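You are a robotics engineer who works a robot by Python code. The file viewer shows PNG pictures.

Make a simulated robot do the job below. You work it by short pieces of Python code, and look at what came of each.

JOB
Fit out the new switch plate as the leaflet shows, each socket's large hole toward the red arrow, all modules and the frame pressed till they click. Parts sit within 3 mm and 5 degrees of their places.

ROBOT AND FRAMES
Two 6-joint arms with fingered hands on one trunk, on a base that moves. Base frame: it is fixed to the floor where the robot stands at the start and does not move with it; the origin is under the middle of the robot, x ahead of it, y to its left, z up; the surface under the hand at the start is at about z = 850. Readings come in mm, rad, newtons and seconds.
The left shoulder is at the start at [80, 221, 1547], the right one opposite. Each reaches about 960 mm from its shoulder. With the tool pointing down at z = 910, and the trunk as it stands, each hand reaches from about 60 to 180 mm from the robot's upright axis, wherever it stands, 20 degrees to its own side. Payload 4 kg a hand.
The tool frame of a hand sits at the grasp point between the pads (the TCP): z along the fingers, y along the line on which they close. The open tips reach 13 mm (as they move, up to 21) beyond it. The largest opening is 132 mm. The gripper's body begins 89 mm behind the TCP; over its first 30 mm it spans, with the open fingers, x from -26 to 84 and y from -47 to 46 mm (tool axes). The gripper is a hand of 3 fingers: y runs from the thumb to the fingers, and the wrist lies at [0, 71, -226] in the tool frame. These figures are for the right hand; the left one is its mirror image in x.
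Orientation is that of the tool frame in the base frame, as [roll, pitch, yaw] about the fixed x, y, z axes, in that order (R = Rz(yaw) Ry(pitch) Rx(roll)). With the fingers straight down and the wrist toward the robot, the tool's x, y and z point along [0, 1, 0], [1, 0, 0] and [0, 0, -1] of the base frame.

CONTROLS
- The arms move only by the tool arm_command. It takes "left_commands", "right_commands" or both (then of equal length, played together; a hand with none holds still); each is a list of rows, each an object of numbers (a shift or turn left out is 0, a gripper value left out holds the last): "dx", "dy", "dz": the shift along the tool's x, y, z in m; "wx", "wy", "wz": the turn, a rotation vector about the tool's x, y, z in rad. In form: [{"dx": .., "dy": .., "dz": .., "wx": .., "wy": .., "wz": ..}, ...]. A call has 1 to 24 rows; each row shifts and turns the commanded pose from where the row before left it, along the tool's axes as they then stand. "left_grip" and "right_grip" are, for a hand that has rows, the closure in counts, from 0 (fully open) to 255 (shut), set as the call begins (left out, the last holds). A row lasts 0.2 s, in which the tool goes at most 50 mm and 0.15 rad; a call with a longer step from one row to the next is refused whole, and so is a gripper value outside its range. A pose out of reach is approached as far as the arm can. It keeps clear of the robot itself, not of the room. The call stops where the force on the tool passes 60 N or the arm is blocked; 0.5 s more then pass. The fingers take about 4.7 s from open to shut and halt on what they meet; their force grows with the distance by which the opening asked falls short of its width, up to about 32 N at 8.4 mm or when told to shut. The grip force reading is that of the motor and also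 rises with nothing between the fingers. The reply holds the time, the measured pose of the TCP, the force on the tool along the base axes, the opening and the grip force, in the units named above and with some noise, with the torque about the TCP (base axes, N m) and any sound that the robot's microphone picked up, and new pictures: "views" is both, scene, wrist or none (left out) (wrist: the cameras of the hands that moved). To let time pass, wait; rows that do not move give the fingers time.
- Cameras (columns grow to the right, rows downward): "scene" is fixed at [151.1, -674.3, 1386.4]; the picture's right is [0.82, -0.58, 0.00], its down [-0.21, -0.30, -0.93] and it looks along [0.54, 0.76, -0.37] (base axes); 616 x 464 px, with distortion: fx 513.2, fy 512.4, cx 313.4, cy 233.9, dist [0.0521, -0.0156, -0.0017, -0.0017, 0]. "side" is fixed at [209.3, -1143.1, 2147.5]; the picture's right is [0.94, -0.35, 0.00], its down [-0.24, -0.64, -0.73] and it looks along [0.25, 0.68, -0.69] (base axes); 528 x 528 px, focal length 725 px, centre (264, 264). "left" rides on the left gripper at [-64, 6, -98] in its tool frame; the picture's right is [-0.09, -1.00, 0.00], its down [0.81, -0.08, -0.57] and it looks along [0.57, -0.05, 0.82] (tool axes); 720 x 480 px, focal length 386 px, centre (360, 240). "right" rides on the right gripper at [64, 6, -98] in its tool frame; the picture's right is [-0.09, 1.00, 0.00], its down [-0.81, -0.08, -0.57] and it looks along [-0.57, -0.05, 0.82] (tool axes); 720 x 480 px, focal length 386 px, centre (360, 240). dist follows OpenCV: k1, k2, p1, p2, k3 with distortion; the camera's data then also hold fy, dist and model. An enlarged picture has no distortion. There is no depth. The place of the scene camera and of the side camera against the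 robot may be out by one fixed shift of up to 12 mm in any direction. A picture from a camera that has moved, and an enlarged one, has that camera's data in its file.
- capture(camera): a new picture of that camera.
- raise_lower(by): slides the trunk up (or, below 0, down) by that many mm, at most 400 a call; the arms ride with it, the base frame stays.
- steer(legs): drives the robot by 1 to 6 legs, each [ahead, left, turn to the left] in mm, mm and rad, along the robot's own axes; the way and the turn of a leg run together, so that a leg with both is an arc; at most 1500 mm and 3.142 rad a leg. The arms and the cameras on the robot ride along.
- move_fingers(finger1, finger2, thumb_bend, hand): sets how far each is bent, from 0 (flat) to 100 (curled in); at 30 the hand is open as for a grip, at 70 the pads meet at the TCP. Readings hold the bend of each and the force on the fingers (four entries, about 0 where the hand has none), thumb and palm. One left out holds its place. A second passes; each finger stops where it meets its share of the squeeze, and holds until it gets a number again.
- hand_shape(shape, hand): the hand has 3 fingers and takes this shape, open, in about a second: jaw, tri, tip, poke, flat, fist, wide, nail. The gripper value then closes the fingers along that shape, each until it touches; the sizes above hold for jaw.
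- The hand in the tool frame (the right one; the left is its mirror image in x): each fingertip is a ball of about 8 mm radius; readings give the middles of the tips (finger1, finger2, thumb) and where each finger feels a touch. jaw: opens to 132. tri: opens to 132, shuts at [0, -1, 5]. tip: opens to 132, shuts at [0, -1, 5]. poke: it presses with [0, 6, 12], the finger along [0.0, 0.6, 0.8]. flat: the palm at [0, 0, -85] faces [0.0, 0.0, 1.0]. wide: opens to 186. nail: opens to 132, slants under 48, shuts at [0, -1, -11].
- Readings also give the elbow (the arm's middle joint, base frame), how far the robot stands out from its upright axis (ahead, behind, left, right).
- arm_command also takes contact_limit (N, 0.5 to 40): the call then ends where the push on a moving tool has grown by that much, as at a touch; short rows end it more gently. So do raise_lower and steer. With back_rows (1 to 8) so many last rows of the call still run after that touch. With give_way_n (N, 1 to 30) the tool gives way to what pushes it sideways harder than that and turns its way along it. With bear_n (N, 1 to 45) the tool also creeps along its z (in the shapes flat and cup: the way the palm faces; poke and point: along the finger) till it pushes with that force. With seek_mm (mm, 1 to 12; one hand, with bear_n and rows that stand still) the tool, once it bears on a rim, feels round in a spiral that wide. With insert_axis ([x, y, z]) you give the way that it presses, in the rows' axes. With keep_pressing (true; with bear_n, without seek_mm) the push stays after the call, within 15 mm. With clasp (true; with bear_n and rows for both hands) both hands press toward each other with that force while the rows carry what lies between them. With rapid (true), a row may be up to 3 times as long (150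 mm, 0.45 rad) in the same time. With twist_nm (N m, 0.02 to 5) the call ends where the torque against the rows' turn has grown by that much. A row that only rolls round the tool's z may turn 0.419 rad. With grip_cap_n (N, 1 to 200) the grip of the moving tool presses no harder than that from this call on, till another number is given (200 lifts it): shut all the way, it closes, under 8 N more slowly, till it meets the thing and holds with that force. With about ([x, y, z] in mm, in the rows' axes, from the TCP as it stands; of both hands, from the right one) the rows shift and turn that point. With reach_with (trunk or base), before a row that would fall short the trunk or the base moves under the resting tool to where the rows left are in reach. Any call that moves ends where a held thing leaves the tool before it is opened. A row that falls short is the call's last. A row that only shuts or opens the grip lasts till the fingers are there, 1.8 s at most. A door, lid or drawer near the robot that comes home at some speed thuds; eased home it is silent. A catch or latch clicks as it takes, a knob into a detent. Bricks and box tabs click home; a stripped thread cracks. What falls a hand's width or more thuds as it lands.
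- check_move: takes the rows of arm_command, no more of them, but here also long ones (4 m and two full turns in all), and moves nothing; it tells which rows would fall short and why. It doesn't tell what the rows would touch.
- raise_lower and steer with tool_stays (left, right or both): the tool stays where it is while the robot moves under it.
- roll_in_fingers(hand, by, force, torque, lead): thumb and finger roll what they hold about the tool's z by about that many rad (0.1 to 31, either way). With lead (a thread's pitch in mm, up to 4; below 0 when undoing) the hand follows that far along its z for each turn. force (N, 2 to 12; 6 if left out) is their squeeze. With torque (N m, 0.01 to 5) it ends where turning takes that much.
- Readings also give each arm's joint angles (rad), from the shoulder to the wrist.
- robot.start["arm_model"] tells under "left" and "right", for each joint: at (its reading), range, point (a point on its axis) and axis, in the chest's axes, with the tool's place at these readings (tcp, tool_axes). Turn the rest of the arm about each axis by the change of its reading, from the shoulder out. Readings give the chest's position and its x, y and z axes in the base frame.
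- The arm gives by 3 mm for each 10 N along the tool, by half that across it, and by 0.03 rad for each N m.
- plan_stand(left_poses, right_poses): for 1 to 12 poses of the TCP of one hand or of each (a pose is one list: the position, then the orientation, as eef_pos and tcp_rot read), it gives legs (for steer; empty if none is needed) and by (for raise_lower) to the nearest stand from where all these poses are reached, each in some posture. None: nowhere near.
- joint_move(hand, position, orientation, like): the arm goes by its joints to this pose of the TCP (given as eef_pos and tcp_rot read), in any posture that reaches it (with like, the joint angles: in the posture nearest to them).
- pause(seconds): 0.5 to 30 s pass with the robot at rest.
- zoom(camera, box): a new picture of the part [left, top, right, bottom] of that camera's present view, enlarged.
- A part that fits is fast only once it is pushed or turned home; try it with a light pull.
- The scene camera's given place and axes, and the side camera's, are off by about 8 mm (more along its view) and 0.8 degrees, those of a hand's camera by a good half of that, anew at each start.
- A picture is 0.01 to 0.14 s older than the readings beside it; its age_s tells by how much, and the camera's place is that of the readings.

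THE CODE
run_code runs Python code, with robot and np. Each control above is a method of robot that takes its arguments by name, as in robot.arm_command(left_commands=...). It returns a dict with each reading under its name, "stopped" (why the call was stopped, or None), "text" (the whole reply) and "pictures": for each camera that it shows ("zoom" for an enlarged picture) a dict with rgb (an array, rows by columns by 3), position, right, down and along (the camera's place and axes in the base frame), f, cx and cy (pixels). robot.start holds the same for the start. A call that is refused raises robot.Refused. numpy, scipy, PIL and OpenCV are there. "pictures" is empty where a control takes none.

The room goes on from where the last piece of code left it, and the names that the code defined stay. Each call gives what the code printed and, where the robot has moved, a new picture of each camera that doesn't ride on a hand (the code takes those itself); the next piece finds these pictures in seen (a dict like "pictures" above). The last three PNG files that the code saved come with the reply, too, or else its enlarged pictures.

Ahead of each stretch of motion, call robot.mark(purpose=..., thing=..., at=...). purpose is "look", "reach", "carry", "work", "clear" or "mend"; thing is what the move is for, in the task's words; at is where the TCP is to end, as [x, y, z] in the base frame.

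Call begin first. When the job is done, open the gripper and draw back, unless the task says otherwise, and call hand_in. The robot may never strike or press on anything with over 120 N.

Request:
begin()

```text
The code runs in /workdir/runs/start0.
time_s: 0.0
left_eef_pos: [728.5, 222.5, 1030.9]
left_tcp_rot: [2.64, -0.001, 1.573]
left_ft_force: [0.7, -0.4, 0.0]
left_torque: [0.02, 0.01, 0.01]
left_finger_gap: 131.8
left_grip_force: 0.0
left_shape: jaw
left_bend: [30.0, 30.0, 30.0]
left_finger forces: [0.0, 0.0, 0.0, 0.0, 0.1, 0.0]
left_fingertips: [[-12.3, 73.6, 5.5], [12.0, 73.5, 4.9], [-0.2, -74.7, 3.9]]
left_joint angles: [0.0, 0.637, 0.0, 1.038, 0.0, -1.869, 0.0]
left_elbow: [336.9, 218.6, 1266.3]
right_eef_pos: [682.4, -51.6, 1119.4]
right_tcp_rot: [-3.136, 0.001, 1.572]
right_ft_force: [-0.7, -0.2, 0.2]
right_torque: [0.02, 0.01, -0.06]
right_finger_gap: 131.7
right_grip_force: 0.1
right_shape: jaw
right_bend: [30.0, 30.0, 30.0]
right_finger forces: [0.0, 0.0, 0.0, 0.1, 0.0, 0.0]
right_fingertips: [[12.2, 74.0, 5.3], [-11.6, 73.9, 5.1], [-0.3, -74.6, 3.6]]
right_joint angles: [-0.248, 1.286, 0.0, 0.01, 0.171, -1.976, 0.258]
right_elbow: [439.7, -129.7, 1477.6]
trunk travel left (down, up): [-799.0, 41.0]
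robot x, y, heading: [-1.2, 0.6, 0.003]
stands out: [815.0, 290.0, 293.0, 307.0]
chest position: [6.1, 0.1, 1546.9]
chest axes: [[1.0, 0.0, -0.004], [0.0, 1.0, -0.0005], [0.004, 0.0005, 1.0]]
at 0 s; pictures: scene, side
```

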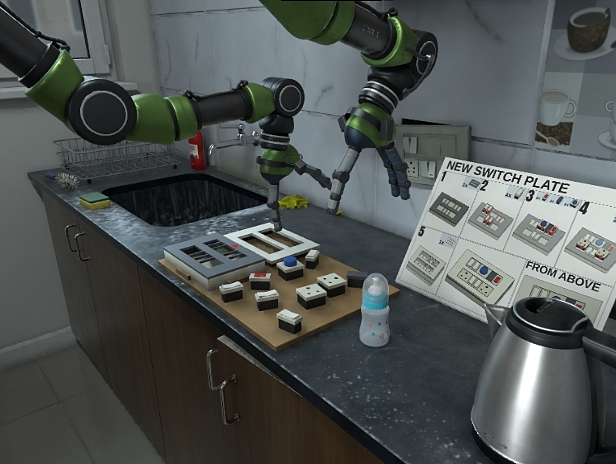

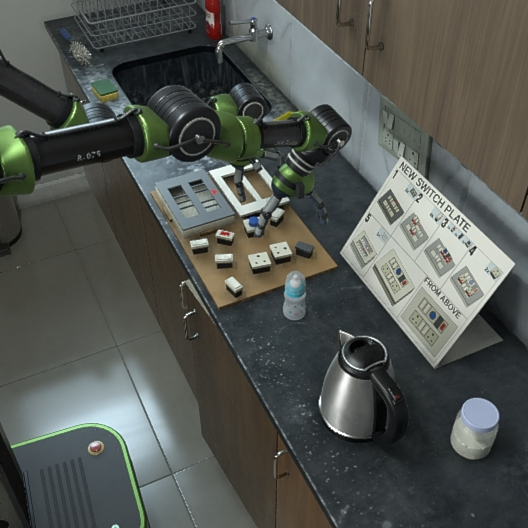

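```python
from PIL import Image
import cv2
def save(p,name):
    Image.fromarray(p['rgb']).save(name)
r=robot.zoom(camera='side',box=[335,150,520,370]); zl=r['pictures']['zoom']; save(zl,'a.png'); print(zl['rgb'].shape)
r=robot.zoom(camera='scene',box=[390,145,616,335]); zl2=r['pictures']['zoom']; save(zl2,'b.png'); print(zl2['rgb'].shape)
r=robot.zoom(camera='scene',box=[150,205,410,360]); zb=r['pictures']['zoom']; save(zb,'c.png'); print(zb['rgb'].shape)
print(r['text'])
print(robot.start.keys())
print(robot.start['arm_model'])
```

```text
(528, 528, 3)
(462, 616, 3)
(462, 616, 3)
2.38 times; it has an f, cx and cy of its own
dict_keys(['stopped', 'text', 'time_s', 'left_eef_pos', 'left_tcp_rot', 'left_ft_force', 'left_torque', 'left_finger_gap', 'left_grip_force', 'left_shape', 'left_bend', 'left_finger forces', 'left_fingertips', 'left_joint angles', 'left_elbow', 'right_eef_pos', 'right_tcp_rot', 'right_ft_force', 'right_torque', 'right_finger_gap', 'right_grip_force', 'right_shape', 'right_bend', 'right_finger forces', 'right_fingertips', 'right_joint angles', 'right_elbow', 'trunk travel left (down, up)', 'robot x, y, heading', 'stands out', 'chest position', 'chest axes', 'pictures', 'arm_model'])
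{'left': {'at': [0.0, 0.63687, 0.0, 1.03777, 0.0, -1.86977, -0.00017], 'range': [[-1.8675, 1.8675], [-1.15192, 2.16421], [0.0, 0.0], [0.03491, 2.56563], [-2.86234, 2.86234], [-2.00713, 2.00713], [-3.00197, 3.00197]], 'point': [[73.4, 220.0, 104.2], [73.8, 220.0, 0.6], [141.1, 220.1, -89.6], [328.4, 220.2, -277.3], [441.3, 220.2, -303.3], [672.5, 220.2, -278.3], [659.2, 220.2, -347.0]], 'axis': [[-0.004, -0.0005, 1.0], [0.0, -1.0, -0.0005], [0.0, 0.0, 0.0], [0.0, -1.0, -0.0005], [-0.9942, 0.0001, -0.1076], [0.0, -1.0, -0.0006], [0.19, -0.0006, 0.9818]], 'slides': [False, False, False, False, False, False, False], 'tcp': [720.3, 220.3, -509.8], 'tool_axes': [[0.0001, 1.0, 0.0006], [0.8742, -0.0004, 0.4855], [0.4855, 0.0004, -0.8742]]}, 'right': {'at': [-0.24714, 1.28578, 0.0, 0.01065, 0.17122, -1.97571, 0.25918], 'range': [[-1.8675, 1.8675], [-1.15192, 2.16421], [0.0, 0.0], [0.03491, 2.56563], [-2.86234, 2.86234], [-2.00713, 2.00713], [-3.00197, 3.00197]], 'point': [[73.4, -221.7, 103.9], [73.8, -221.6, 0.3], [178.6, -195.2, -30.9], [433.4, -130.9, -67.2], [525.8, -107.6, -133.0], [743.1, -52.8, -195.0], [698.3, -52.9, -248.8]], 'axis': [[0.004, 0.0005, -1.0], [0.2447, -0.9696, 0.0005], [0.0, 0.0, 0.0], [0.2447, -0.9696, 0.0005], [0.9345, 0.2357, -0.2669], [0.197, -0.9666, -0.1637], [-0.6408, -0.0006, -0.7677]], 'slides': [False, False, False, False, False, False, False], 'tcp': [673.0, -53.0, -420.8], 'tool_axes': [[-0.0003, 1.0, -0.0005], [1.0, 0.0003, 0.0026], [0.0026, -0.0005, -1.0]]}}
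at 0 s; pictures: a.png, b.png, c.png
```

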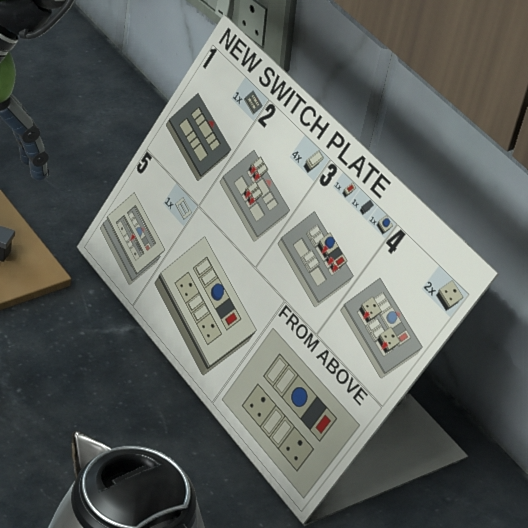

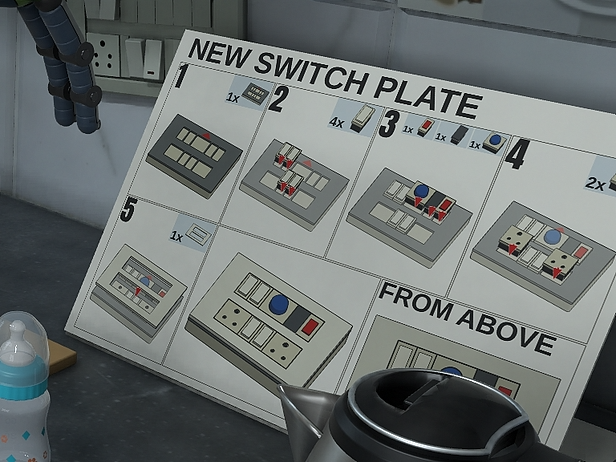

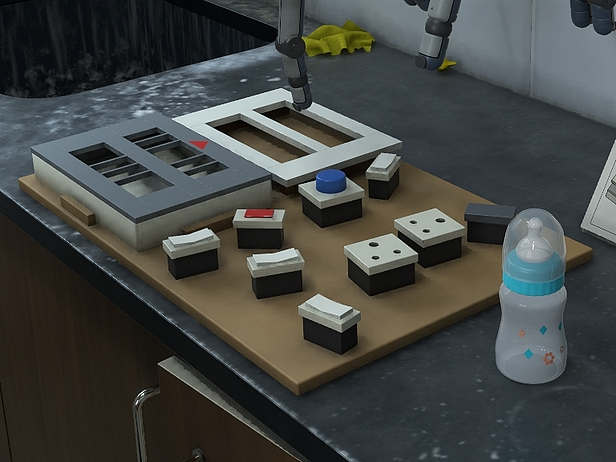

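```python
def zoom(cam,box,name=None,scale=1):
    p=robot.zoom(camera=cam,box=box)['pictures']['zoom']
    if name:
        im=Image.fromarray(p['rgb'])
        if scale!=1: im=im.resize((int(im.width*scale),int(im.height*scale)),Image.LANCZOS)
        im.save(name)
    return p
zoom('scene',[420,165,530,245],'a.png',1.6)
zoom('scene',[505,180,616,275],'b.png',1.6)
zoom('side',[395,270,475,360],'c.png',1.6);
```

```text
at 0 s; pictures: a.png, b.png, c.png
```

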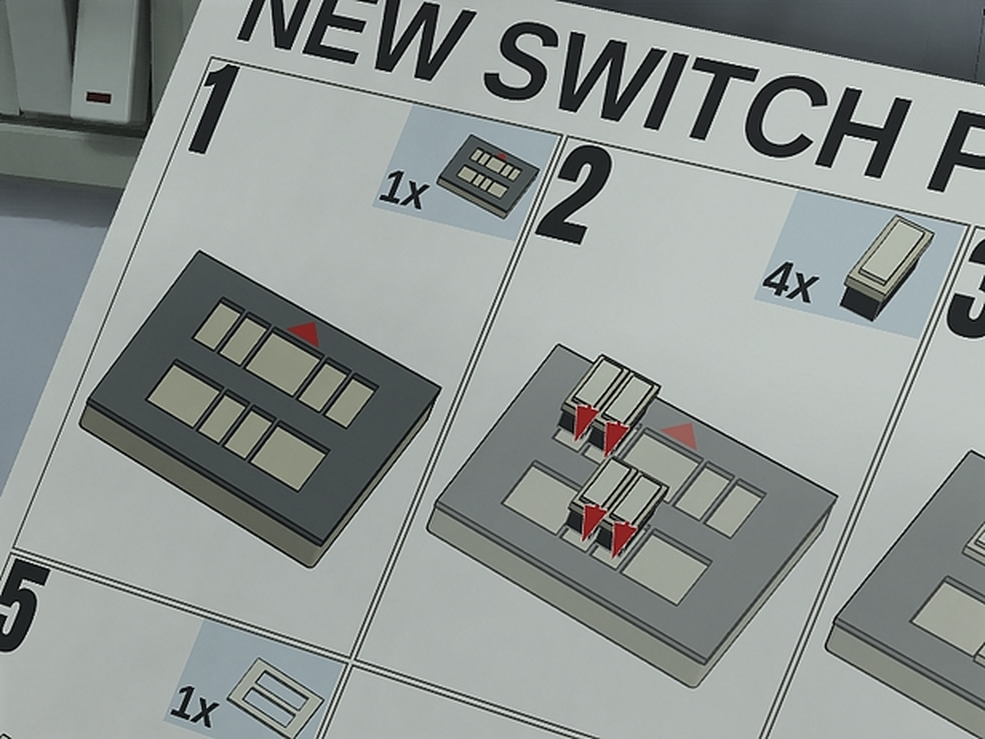

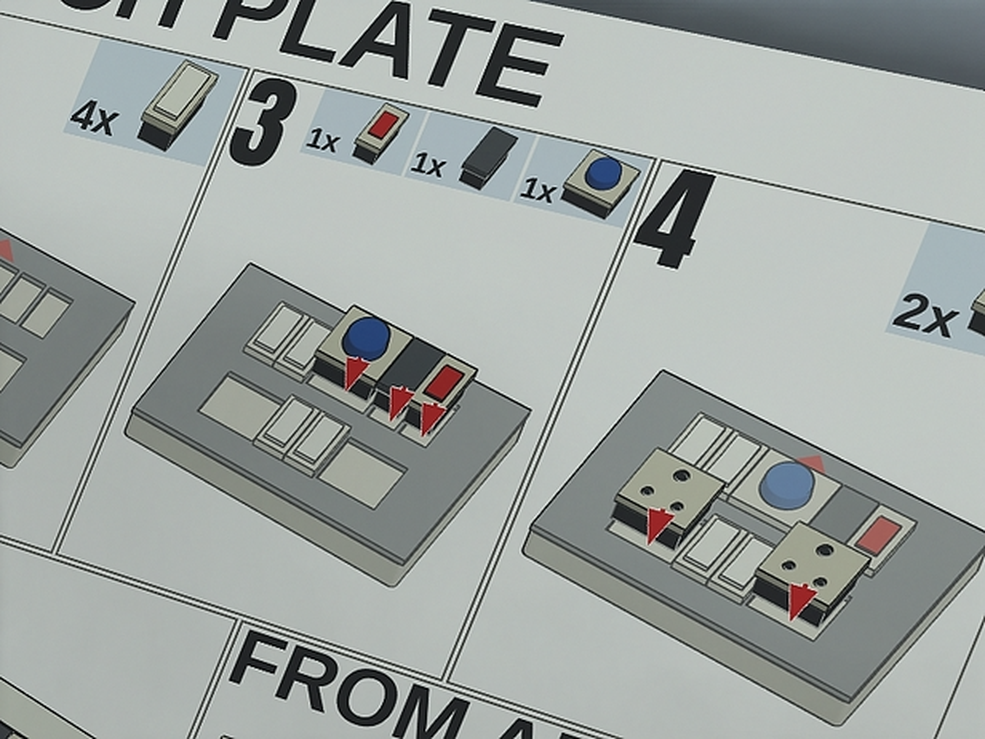

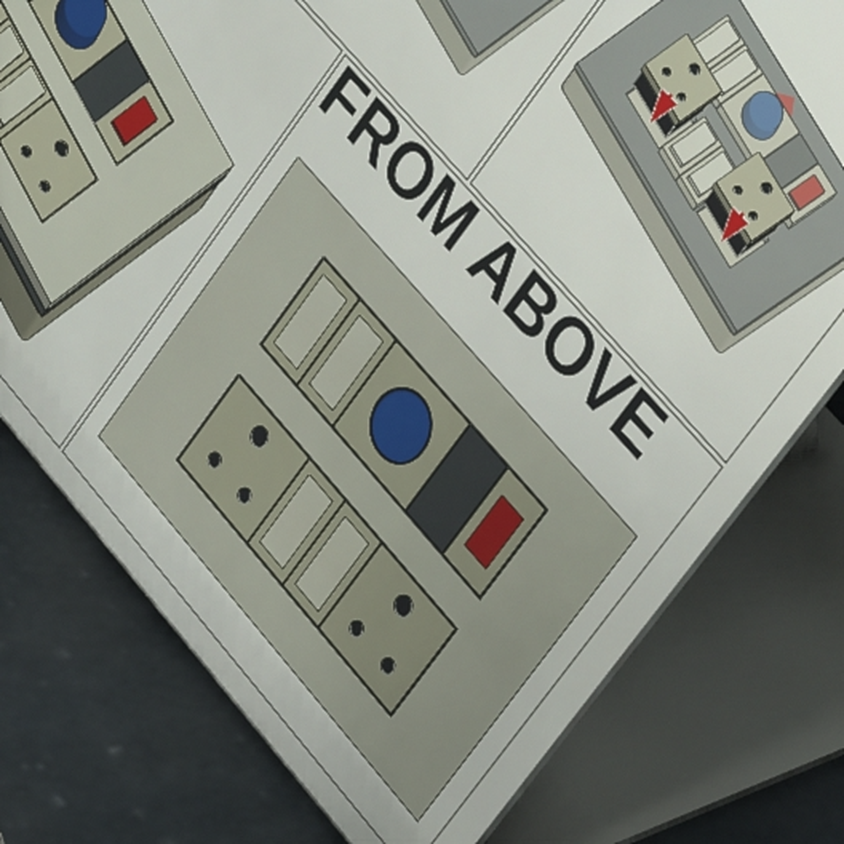

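```python
pr=robot.capture(camera='right')['pictures']['right']; pl=robot.capture(camera='left')['pictures']['left']
def sv(p,name,scale=1):
    im=Image.fromarray(p['rgb'])
    if scale!=1: im=im.resize((int(im.width*scale),int(im.height*scale)),Image.LANCZOS)
    im.save(name)
sv(pr,'a.png',1.5); sv(pl,'b.png',1.5)
zs=zoom('side',[145,140,345,320],'c.png',2)
for p in (pr,pl,zs): print({k:v for k,v in p.items() if k!='rgb'})
```

```text
{'position': array([ 688.9,   12.6, 1217.2]), 'right': array([ 0.9956, -0.0938, -0.0044]), 'down': array([-0.074 , -0.8128,  0.5778]), 'along': array([-0.0578, -0.5749, -0.8162]), 'f': 385.8, 'cx': 360.0, 'cy': 240.0, 'age_s': 0.014}
{'position': array([ 686.1,  156.6, 1119.7]), 'right': array([-0.8747, -0.093 , -0.4756]), 'down': array([-0.3411,  0.8153,  0.4679]), 'along': array([ 0.3442,  0.5715, -0.7449]), 'f': 385.8, 'cx': 360.0, 'cy': 240.0, 'age_s': 0.032}
{'position': array([  209.3, -1143.1,  2147.5]), 'right': array([ 0.938 , -0.3466,  0.    ]), 'down': array([-0.2376, -0.6431, -0.728 ]), 'along': array([ 0.2523,  0.6829, -0.6856]), 'f': 1914.9, 'cx': 314.2, 'cy': 353.8, 'age_s': 0.048}
at 0 s; pictures: a.png, b.png, c.png
```

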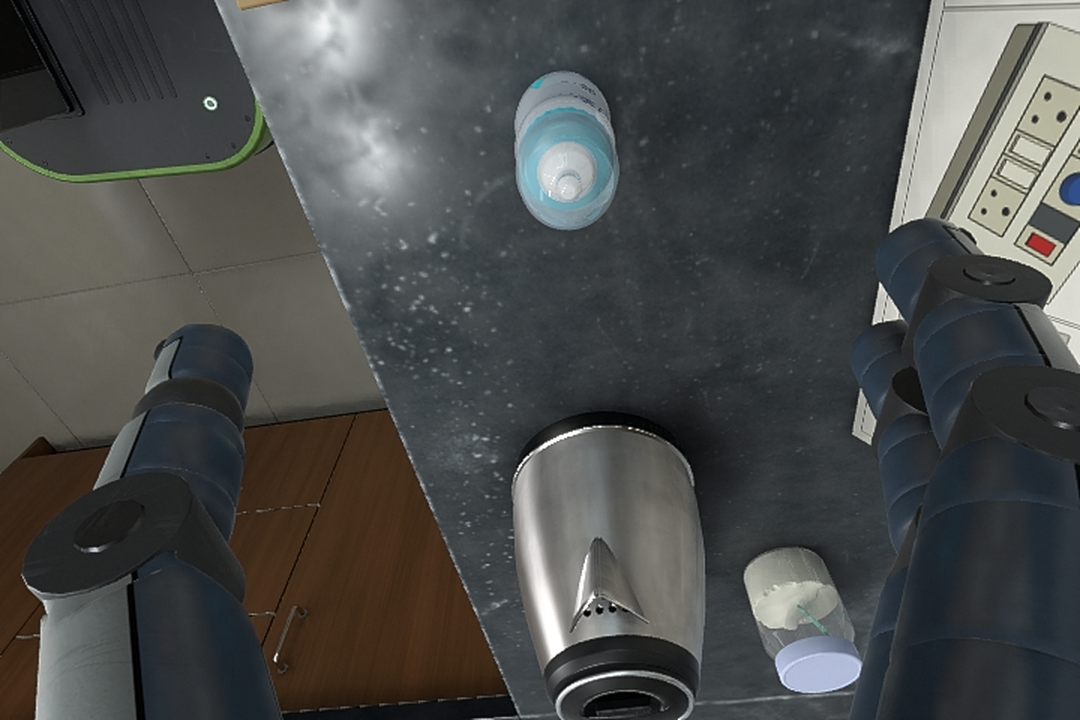

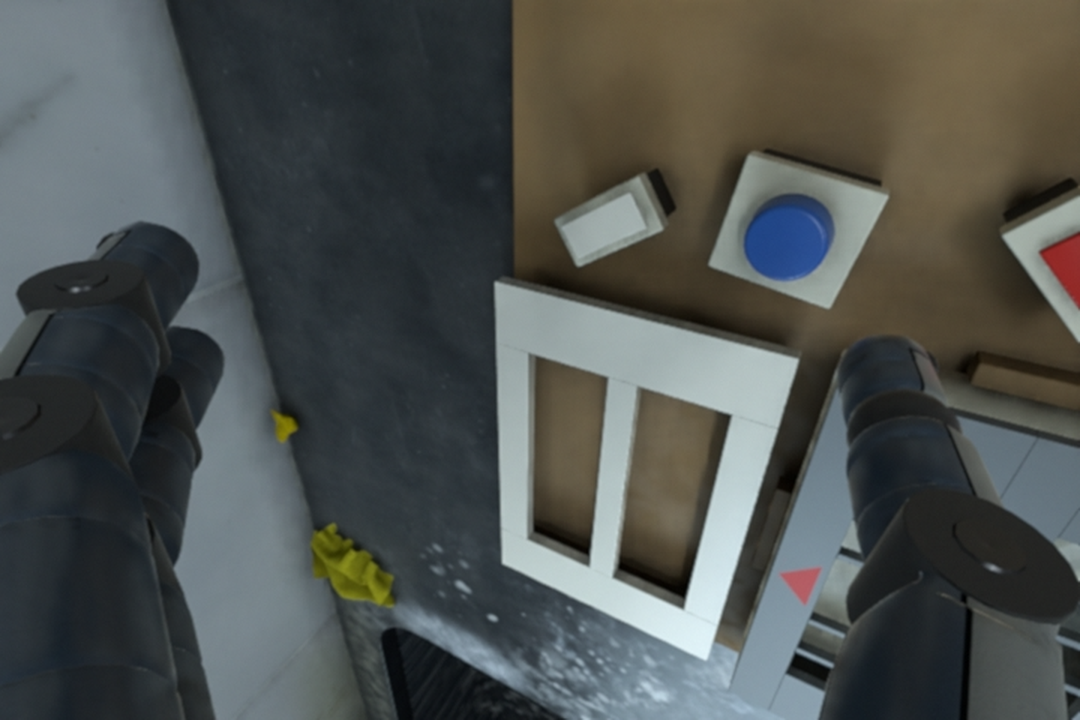

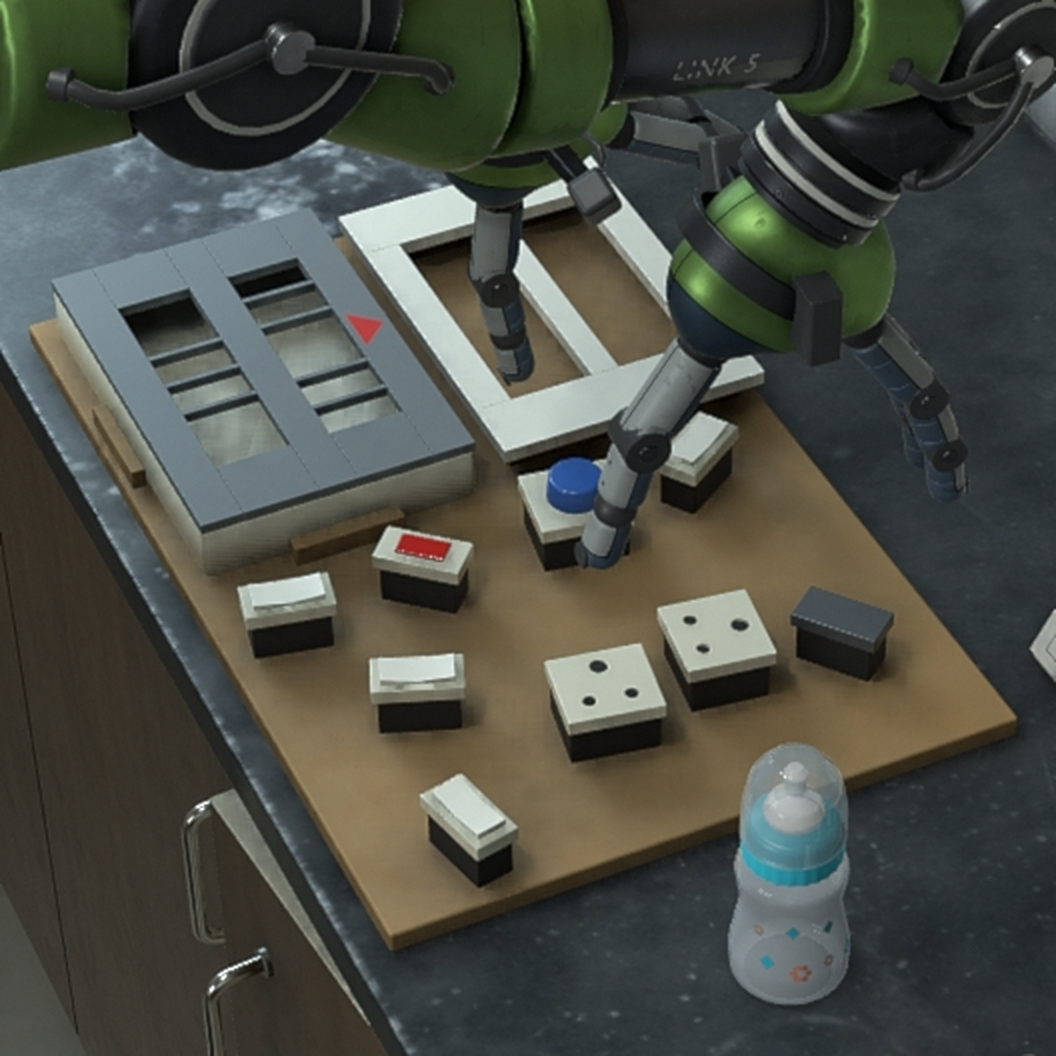

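```python
Z={}
Z['sc_plate']=zoom('scene',[155,215,275,305],'a.png',2)
Z['sd_plate']=zoom('side',[148,165,243,260],'b.png',2)
Z['sc_frame']=zoom('scene',[218,205,328,287],'c.png',2)
for k,p in Z.items(): print(k,{k:v for k,v in p.items() if k!='rgb'})
```

```text
sc_plate {'position': array([ 151.1, -674.3, 1386.4]), 'right': array([ 0.817 , -0.5766,  0.    ]), 'down': array([-0.2137, -0.3027, -0.9288]), 'along': array([ 0.5356,  0.7589, -0.3705]), 'f': 2633.2, 'cx': 810.1, 'cy': 96.7, 'age_s': 0.044}
sd_plate {'position': array([  209.3, -1143.1,  2147.5]), 'right': array([ 0.938 , -0.3466,  0.    ]), 'down': array([-0.2376, -0.6431, -0.728 ]), 'along': array([ 0.2523,  0.6829, -0.6856]), 'f': 4031.3, 'cx': 644.7, 'cy': 550.2, 'age_s': 0.048}
sc_frame {'position': array([ 151.1, -674.3, 1386.4]), 'right': array([ 0.817 , -0.5766,  0.    ]), 'down': array([-0.2137, -0.3027, -0.9288]), 'along': array([ 0.5356,  0.7589, -0.3705]), 'f': 2879.2, 'cx': 533.8, 'cy': 162.9, 'age_s': 0.044}
at 0 s; pictures: a.png, b.png, c.png
```

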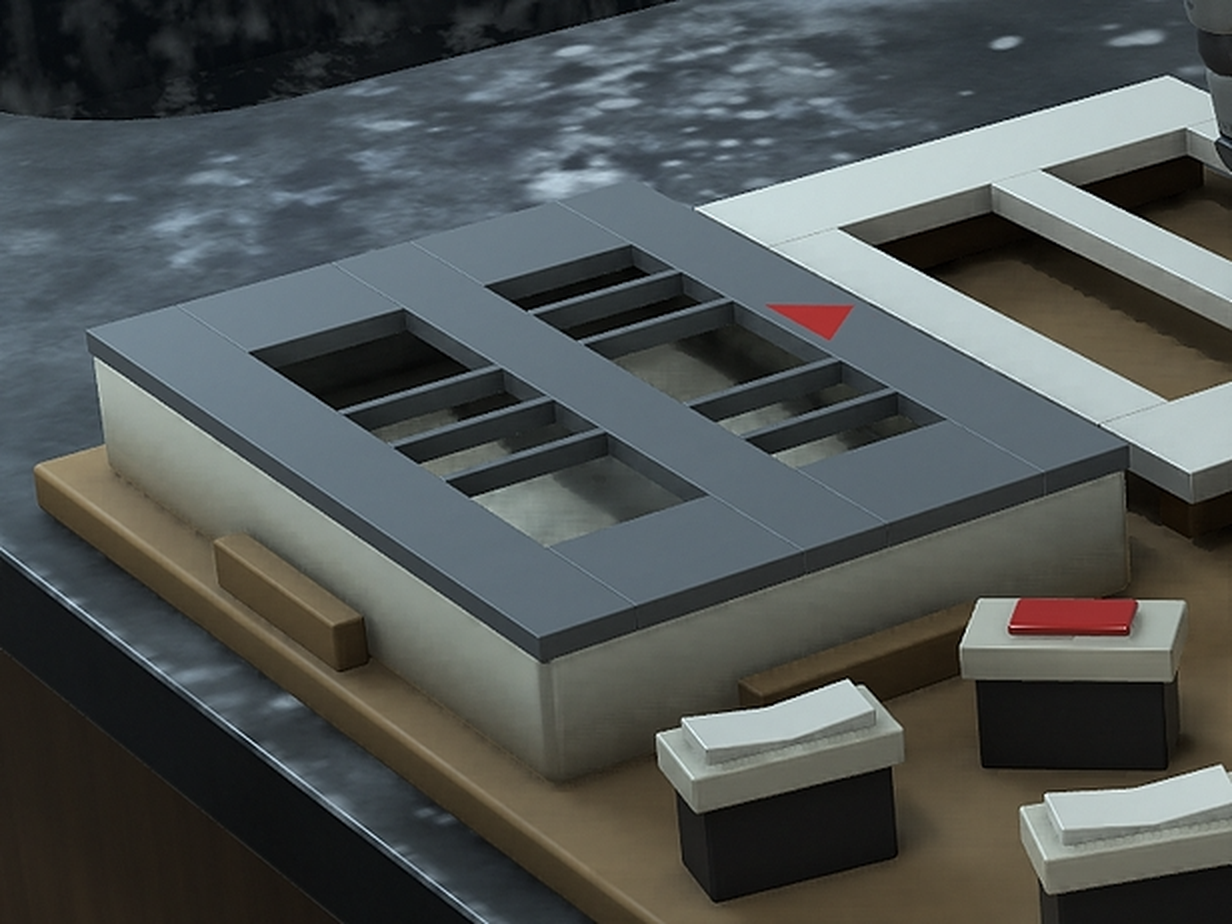

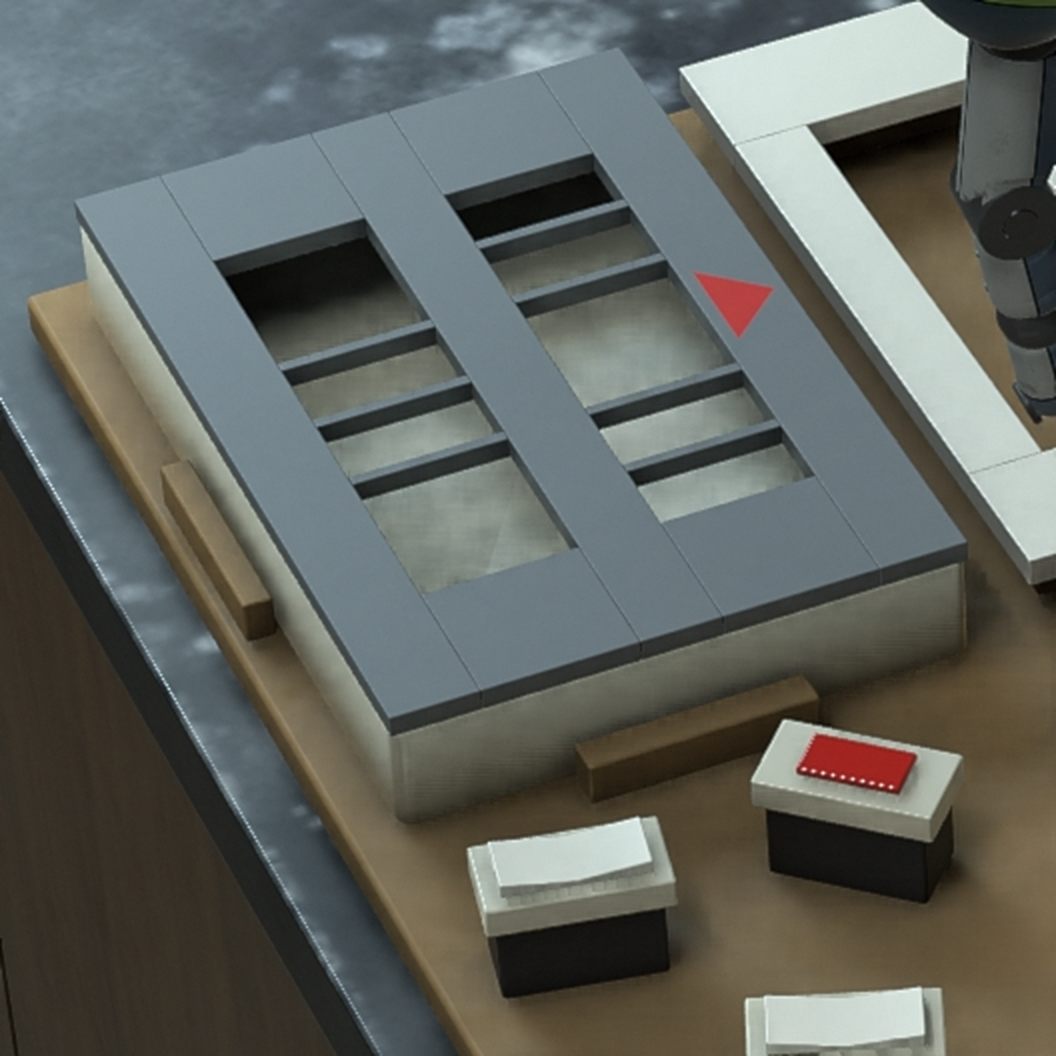

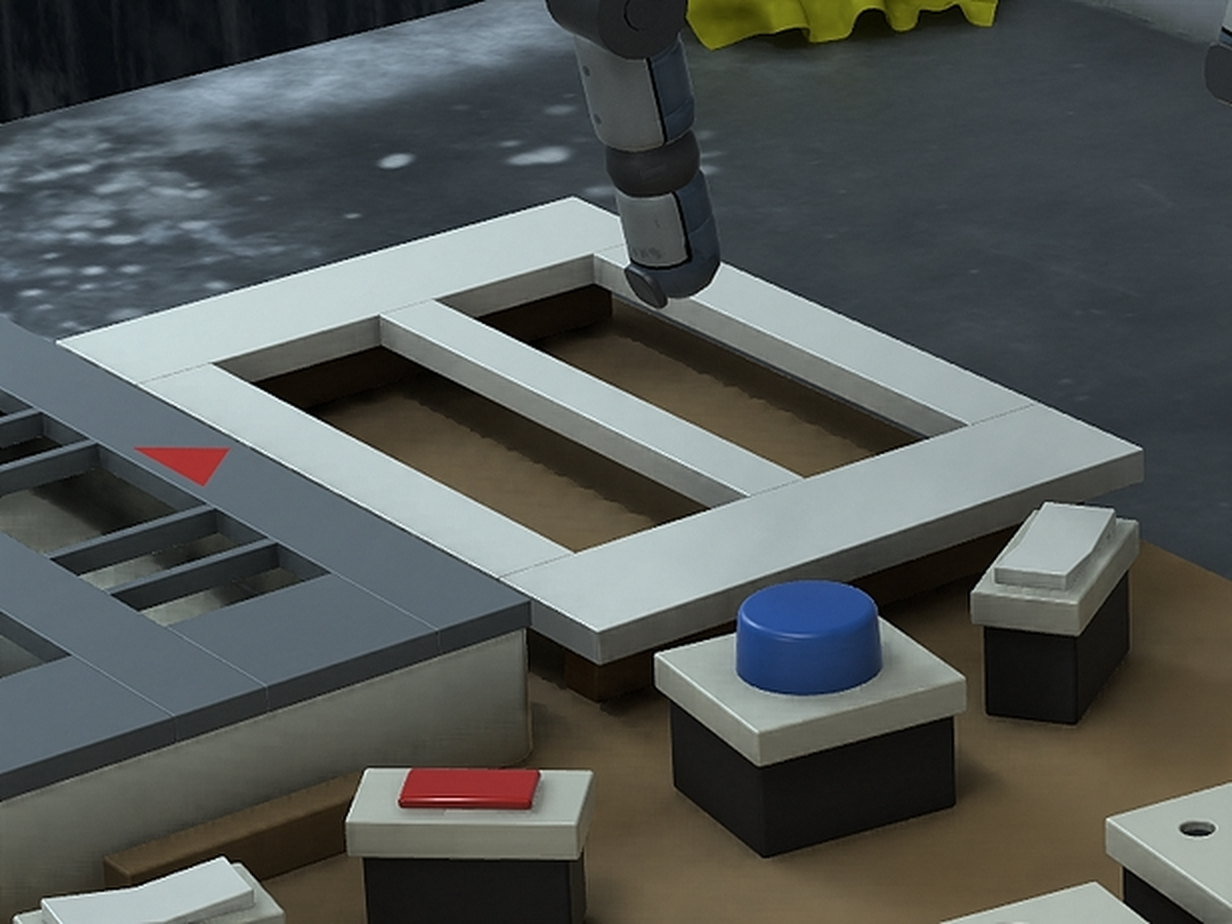

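```python
Z['sc_m1']=zoom('scene',[210,262,316,341],'a.png',2)
Z['sc_m2']=zoom('scene',[270,240,376,319],'b.png',2)
Z['sd_m1']=zoom('side',[185,212,280,307],'c.png',2)
```

```text
at 0 s; pictures: a.png, b.png, c.png
```

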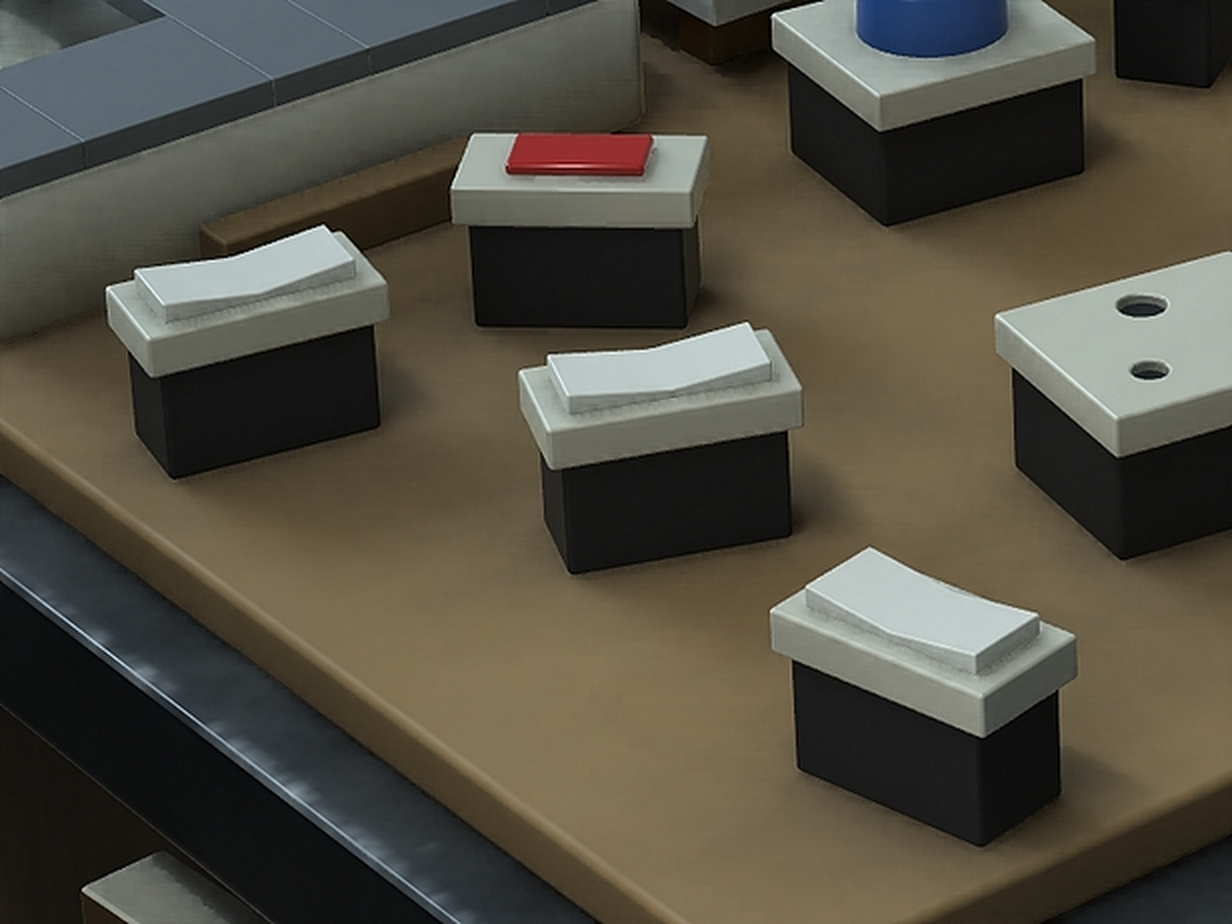

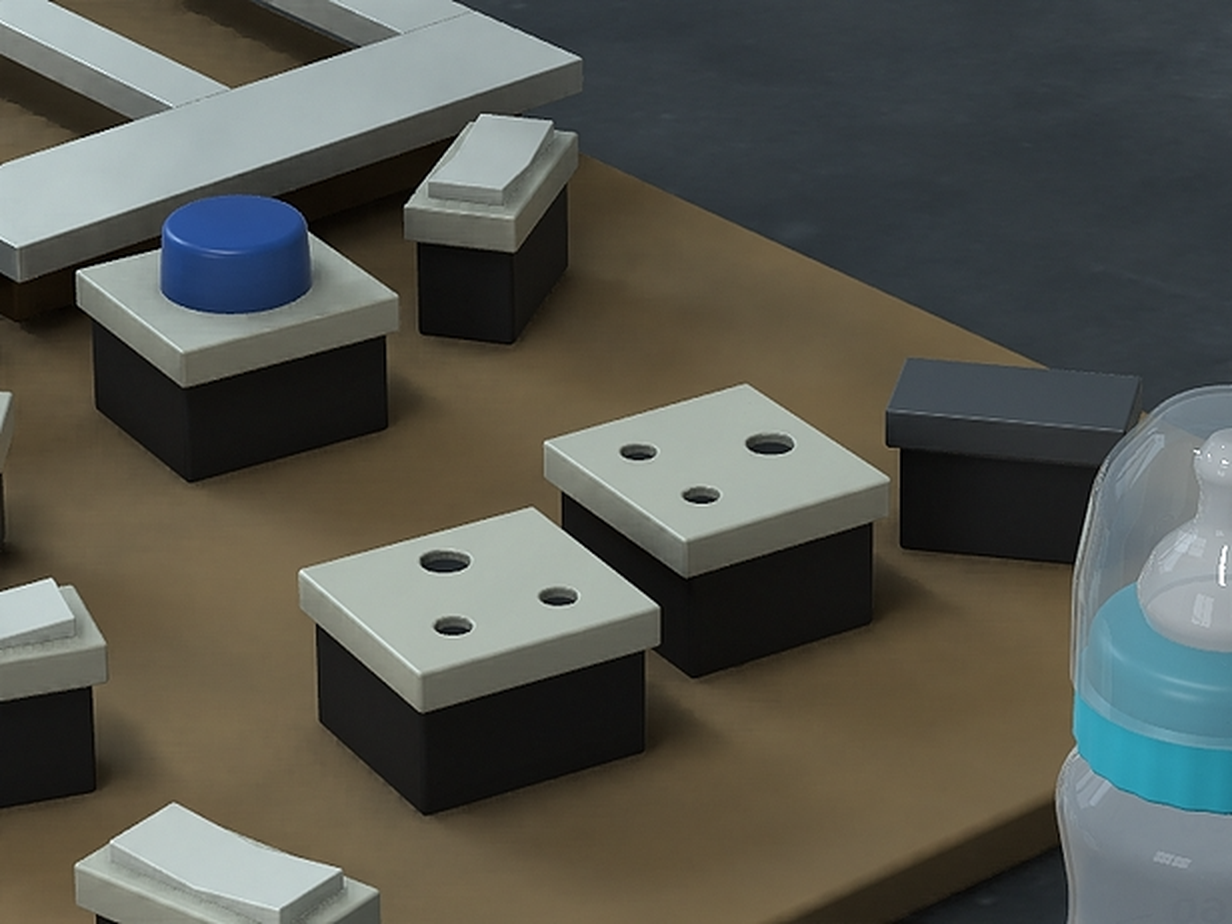

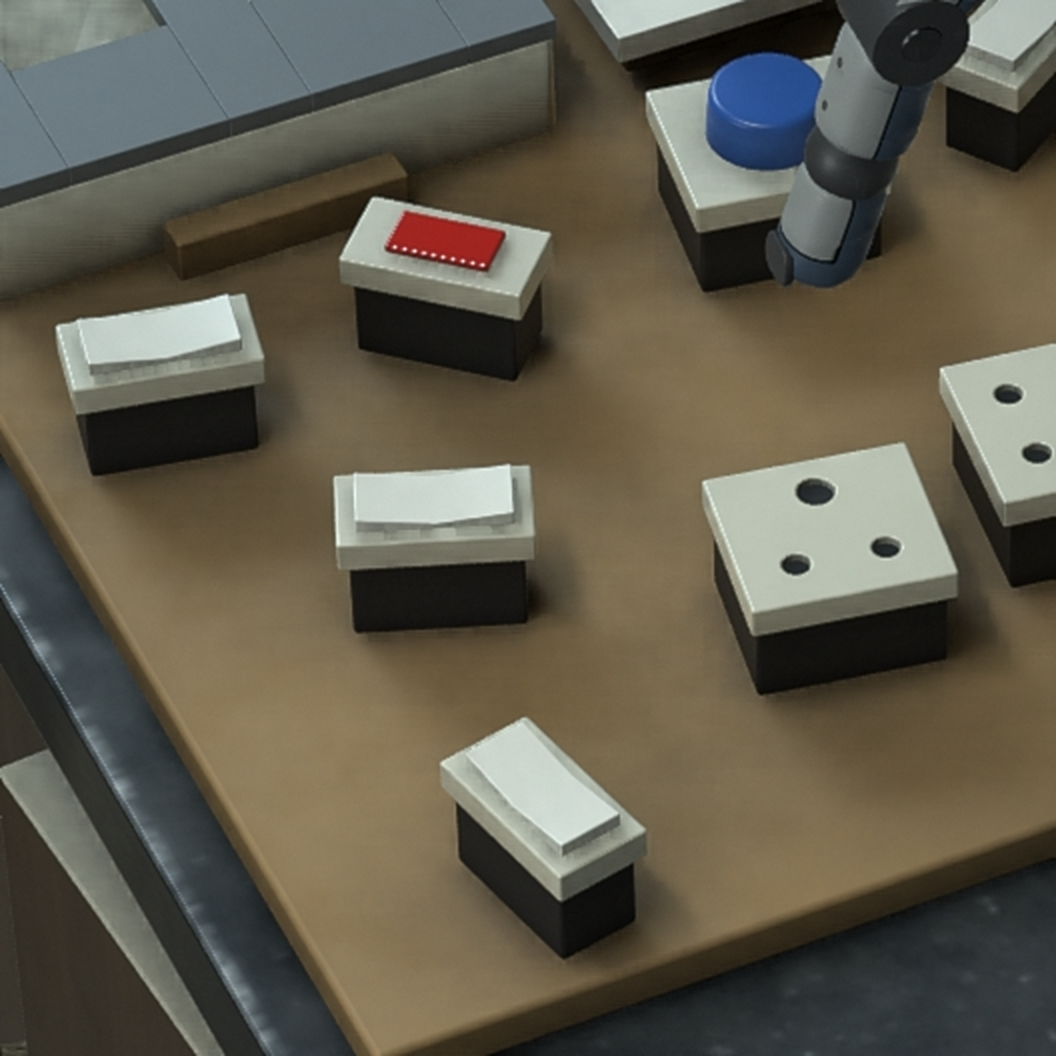

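```python
Z['sd_m2']=zoom('side',[240,190,342,292],'a.png',2)
Z['l_1']=zoom('left',[320,80,620,280],'b.png',1.5)
Z['l_2']=zoom('left',[310,230,640,450],'c.png',1.5)
for k in ('l_1','l_2'): print(k,{k:v for k,v in Z[k].items() if k!='rgb'},Z[k]['rgb'].shape)
```

```text
l_1 {'position': array([ 686.1,  156.6, 1119.7]), 'right': array([-0.8747, -0.093 , -0.4756]), 'down': array([-0.3411,  0.8153,  0.4679]), 'along': array([ 0.3442,  0.5715, -0.7449]), 'f': 926.0, 'cx': 96.0, 'cy': 384.0, 'age_s': 0.032} (480, 720, 3)
l_2 {'position': array([ 686.1,  156.6, 1119.7]), 'right': array([-0.8747, -0.093 , -0.4756]), 'down': array([-0.3411,  0.8153,  0.4679]), 'along': array([ 0.3442,  0.5715, -0.7449]), 'f': 841.8, 'cx': 109.1, 'cy': 21.8, 'age_s': 0.032} (480, 720, 3)
at 0 s; pictures: a.png, b.png, c.png
```

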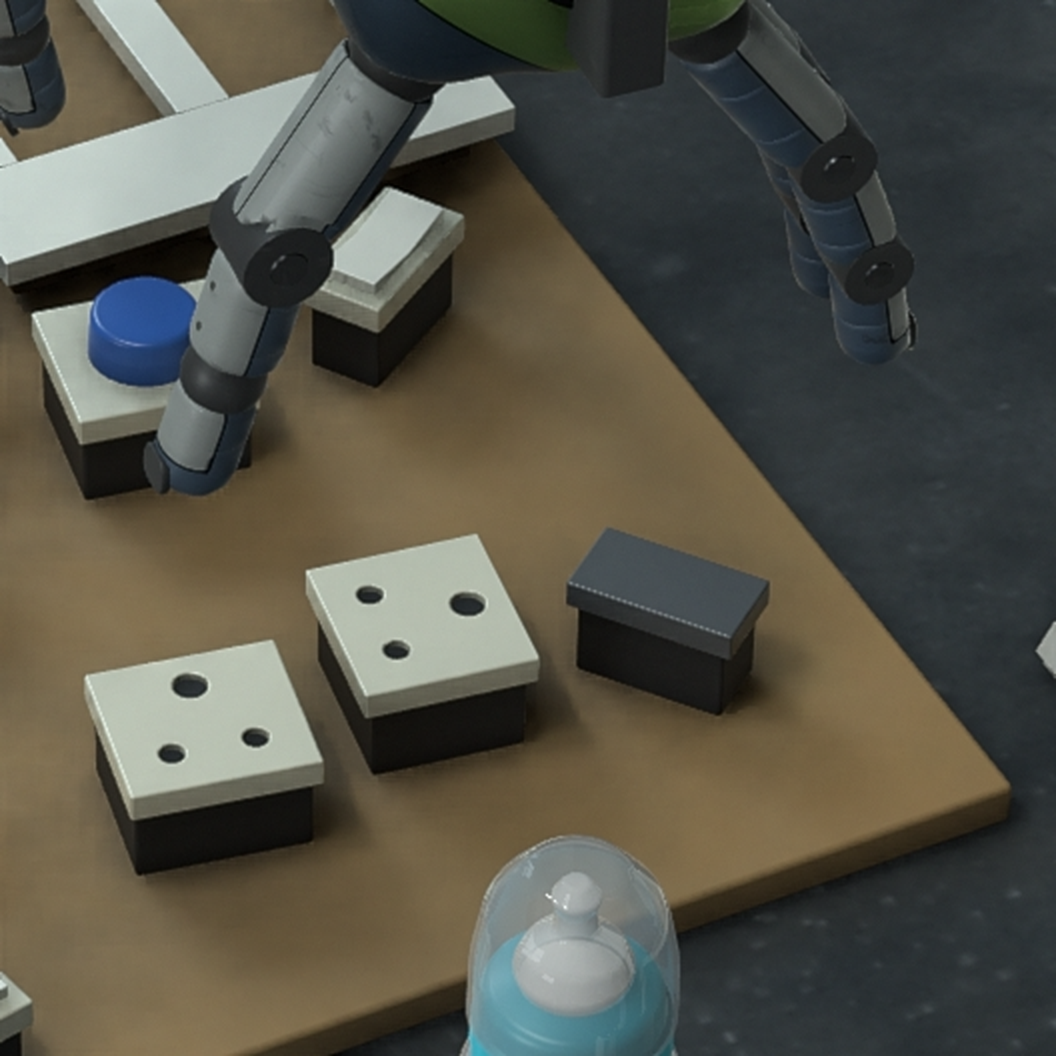

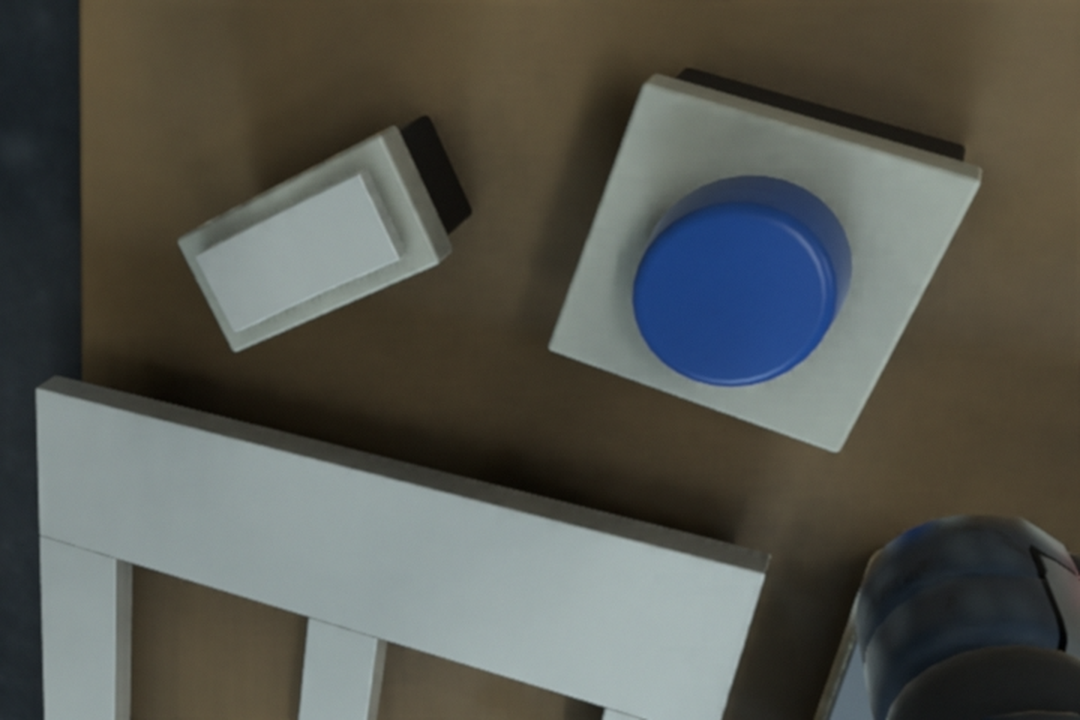

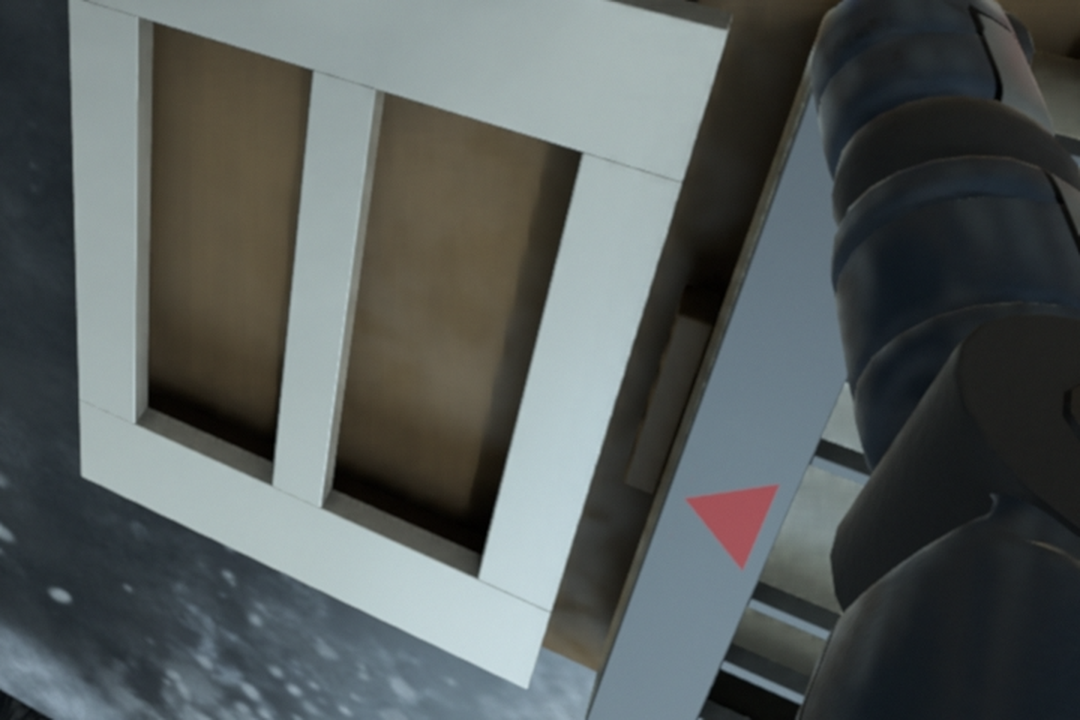

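```python
from scipy.spatial.transform import Rotation as Rot
from scipy.optimize import least_squares
np.set_printoptions(precision=2,suppress=True,linewidth=160)
def camR(p):
    M=np.array([p['right'],p['down'],p['along']]).T
    U,_,Vt=np.linalg.svd(M); return U@Vt
def ray(p,u,v):
    d=camR(p)@np.array([(u-p['cx'])/p['f'],(v-p['cy'])/p['f'],1]); return np.array(p['position']),d/np.linalg.norm(d)
def tri(obs):
    A=np.zeros((3,3));b=np.zeros(3)
    rs=[ray(Z[k],u/s,v/s) for k,s,u,v in obs]
    for o,d in rs:
        M=np.eye(3)-np.outer(d,d);A+=M;b+=M@o
    X=np.linalg.solve(A,b)
    return X,[np.linalg.norm(np.cross(X-o,d)) for o,d in rs]
sc=[(87,331),(540,638),(1129,445),(634,180),(248,352),(549,547),(709,496),(405,310),(484,285),(795,468),(947,420),(632,244),(853,306),(766,305),(830,340)]
sd=[(76,202),(391,718),(967,543),(617,48),(215,262),(424,594),(580,547),(364,218),(443,195),(666,521),(817,476),(593,154),(773,290),(694,272),(739,338)]
P=[]
for a,b in zip(sc,sd):
    X,e=tri([('sc_plate',2,*a),('sd_plate',2,*b)]);P.append(X);print(X,np.round(e,1))
P=np.array(P)
for i in (0,4,8): print([round(np.linalg.norm(P[i+j]-P[i+(j+1)%4]),1) for j in range(4)])
print(robot.start['pictures']['scene'].keys())
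```

```text
[512.64 525.63 882.56] [20.9 20.9]
[527.42 285.25 894.02] [19. 19.]
[671.43 285.19 903.47] [20. 20.]
[658.37 523.41 892.62] [22.3 22.3]
[538.02 482.79 886.36] [20.6 20.6]
[547.93 327.14 893.44] [19.5 19.5]
[587.28 327.92 895.5 ] [19.6 19.6]
[577.94 482.67 888.65] [21.4 21.4]
[598.61 481.57 890.98] [21.4 21.4]
[609.12 328.46 896.67] [19.6 19.6]
[647.59 327.85 899.48] [20. 20.]
[638.46 480.9  893.37] [21.6 21.6]
[661.48 403.36 898.33] [21. 21.]
[646.24 420.33 896.2 ] [21.2 21.2]
[647.67 388.33 897.99] [20.8 20.8]
[np.float64(241.1), np.float64(144.3), np.float64(238.8), np.float64(146.1)]
[np.float64(156.1), np.float64(39.4), np.float64(155.2), np.float64(40.0)]
[np.float64(153.6), np.float64(38.6), np.float64(153.4), np.float64(39.9)]
dict_keys(['position', 'right', 'down', 'along', 'f', 'cx', 'cy', 'fy', 'dist', 'model', 'age_s', 'rgb'])
at 0 s; pictures: none, as the robot has not moved
```

```python
Z['sc_fr']=zoom('scene',[315,150,421,229],'a.png',2)
Z['sd_fl']=zoom('side',[215,140,305,230],'b.png',2)
Z['r_f']=zoom('right',[540,130,720,250],'c.png',1.5)
def proj(p,X):
    X=np.atleast_2d(X); c=(X-np.array(p['position']))@camR(p); return np.c_[p['f']*c[:,0]/c[:,2]+p['cx'],p['f']*c[:,1]/c[:,2]+p['cy']]
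def pose(r,h): return np.array(r[h+'_eef_pos'],float),Rot.from_euler('xyz',r[h+'_tcp_rot']).as_matrix()
S=robot.start
tips={}
for h in ('left','right'):
    t,R=pose(S,h); tips[h]=np.array(S[h+'_fingertips'])@R.T+t
    print(h,tips[h])
    for k in ('sc_fr','sd_fl','sd_m2','sc_frame'): print(k,proj(Z[k],tips[h])*2)
print(proj(Z['r_f'],tips['right'])*1.5, proj(pr,tips['right'])*1.5, proj(pl,tips['left'])*1.5)
```

```text
left [[ 795.71  210.32 1061.45]
 [ 795.28  234.62 1061.96]
 [ 664.88  222.2   991.56]]
sc_fr [[  68.03  433.54]
 [  -7.6   402.06]
 [-545.72  900.08]]
sd_fl [[954.4  428.77]
 [910.09 364.02]
 [362.92 785.43]]
sd_m2 [[ 583.17 -139.3 ]
 [ 544.07 -196.43]
 [  61.27  175.4 ]]
sc_frame [[1151.51 -199.35]
 [1078.6  -229.69]
 [ 559.75  250.48]]
right [[ 756.35  -39.32 1113.67]
 [ 756.28  -63.12 1113.9 ]
 [ 607.78  -51.99 1116.22]]
sc_fr [[826.16 529.05]
 [935.27 566.96]
 [ 85.43 722.35]]
sd_fl [[1269.43  991.35]
 [1320.59 1067.98]
 [ 551.03 1205.09]]
sd_m2 [[861.13 357.09]
 [906.28 424.71]
 [227.25 545.69]]
sc_frame [[1882.47 -107.26]
 [1987.67  -70.7 ]
 [1168.29   79.12]]
[[  439.27   186.09]
 [  314.12   601.54]
 [-2463.57   662.98]] [[919.79 241.53]
 [888.51 345.39]
 [194.13 360.75]] [[161.31 252.13]
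 [191.93 356.99]
 [878.11 363.53]]
at 0 s; pictures: a.png, b.png, c.png
```

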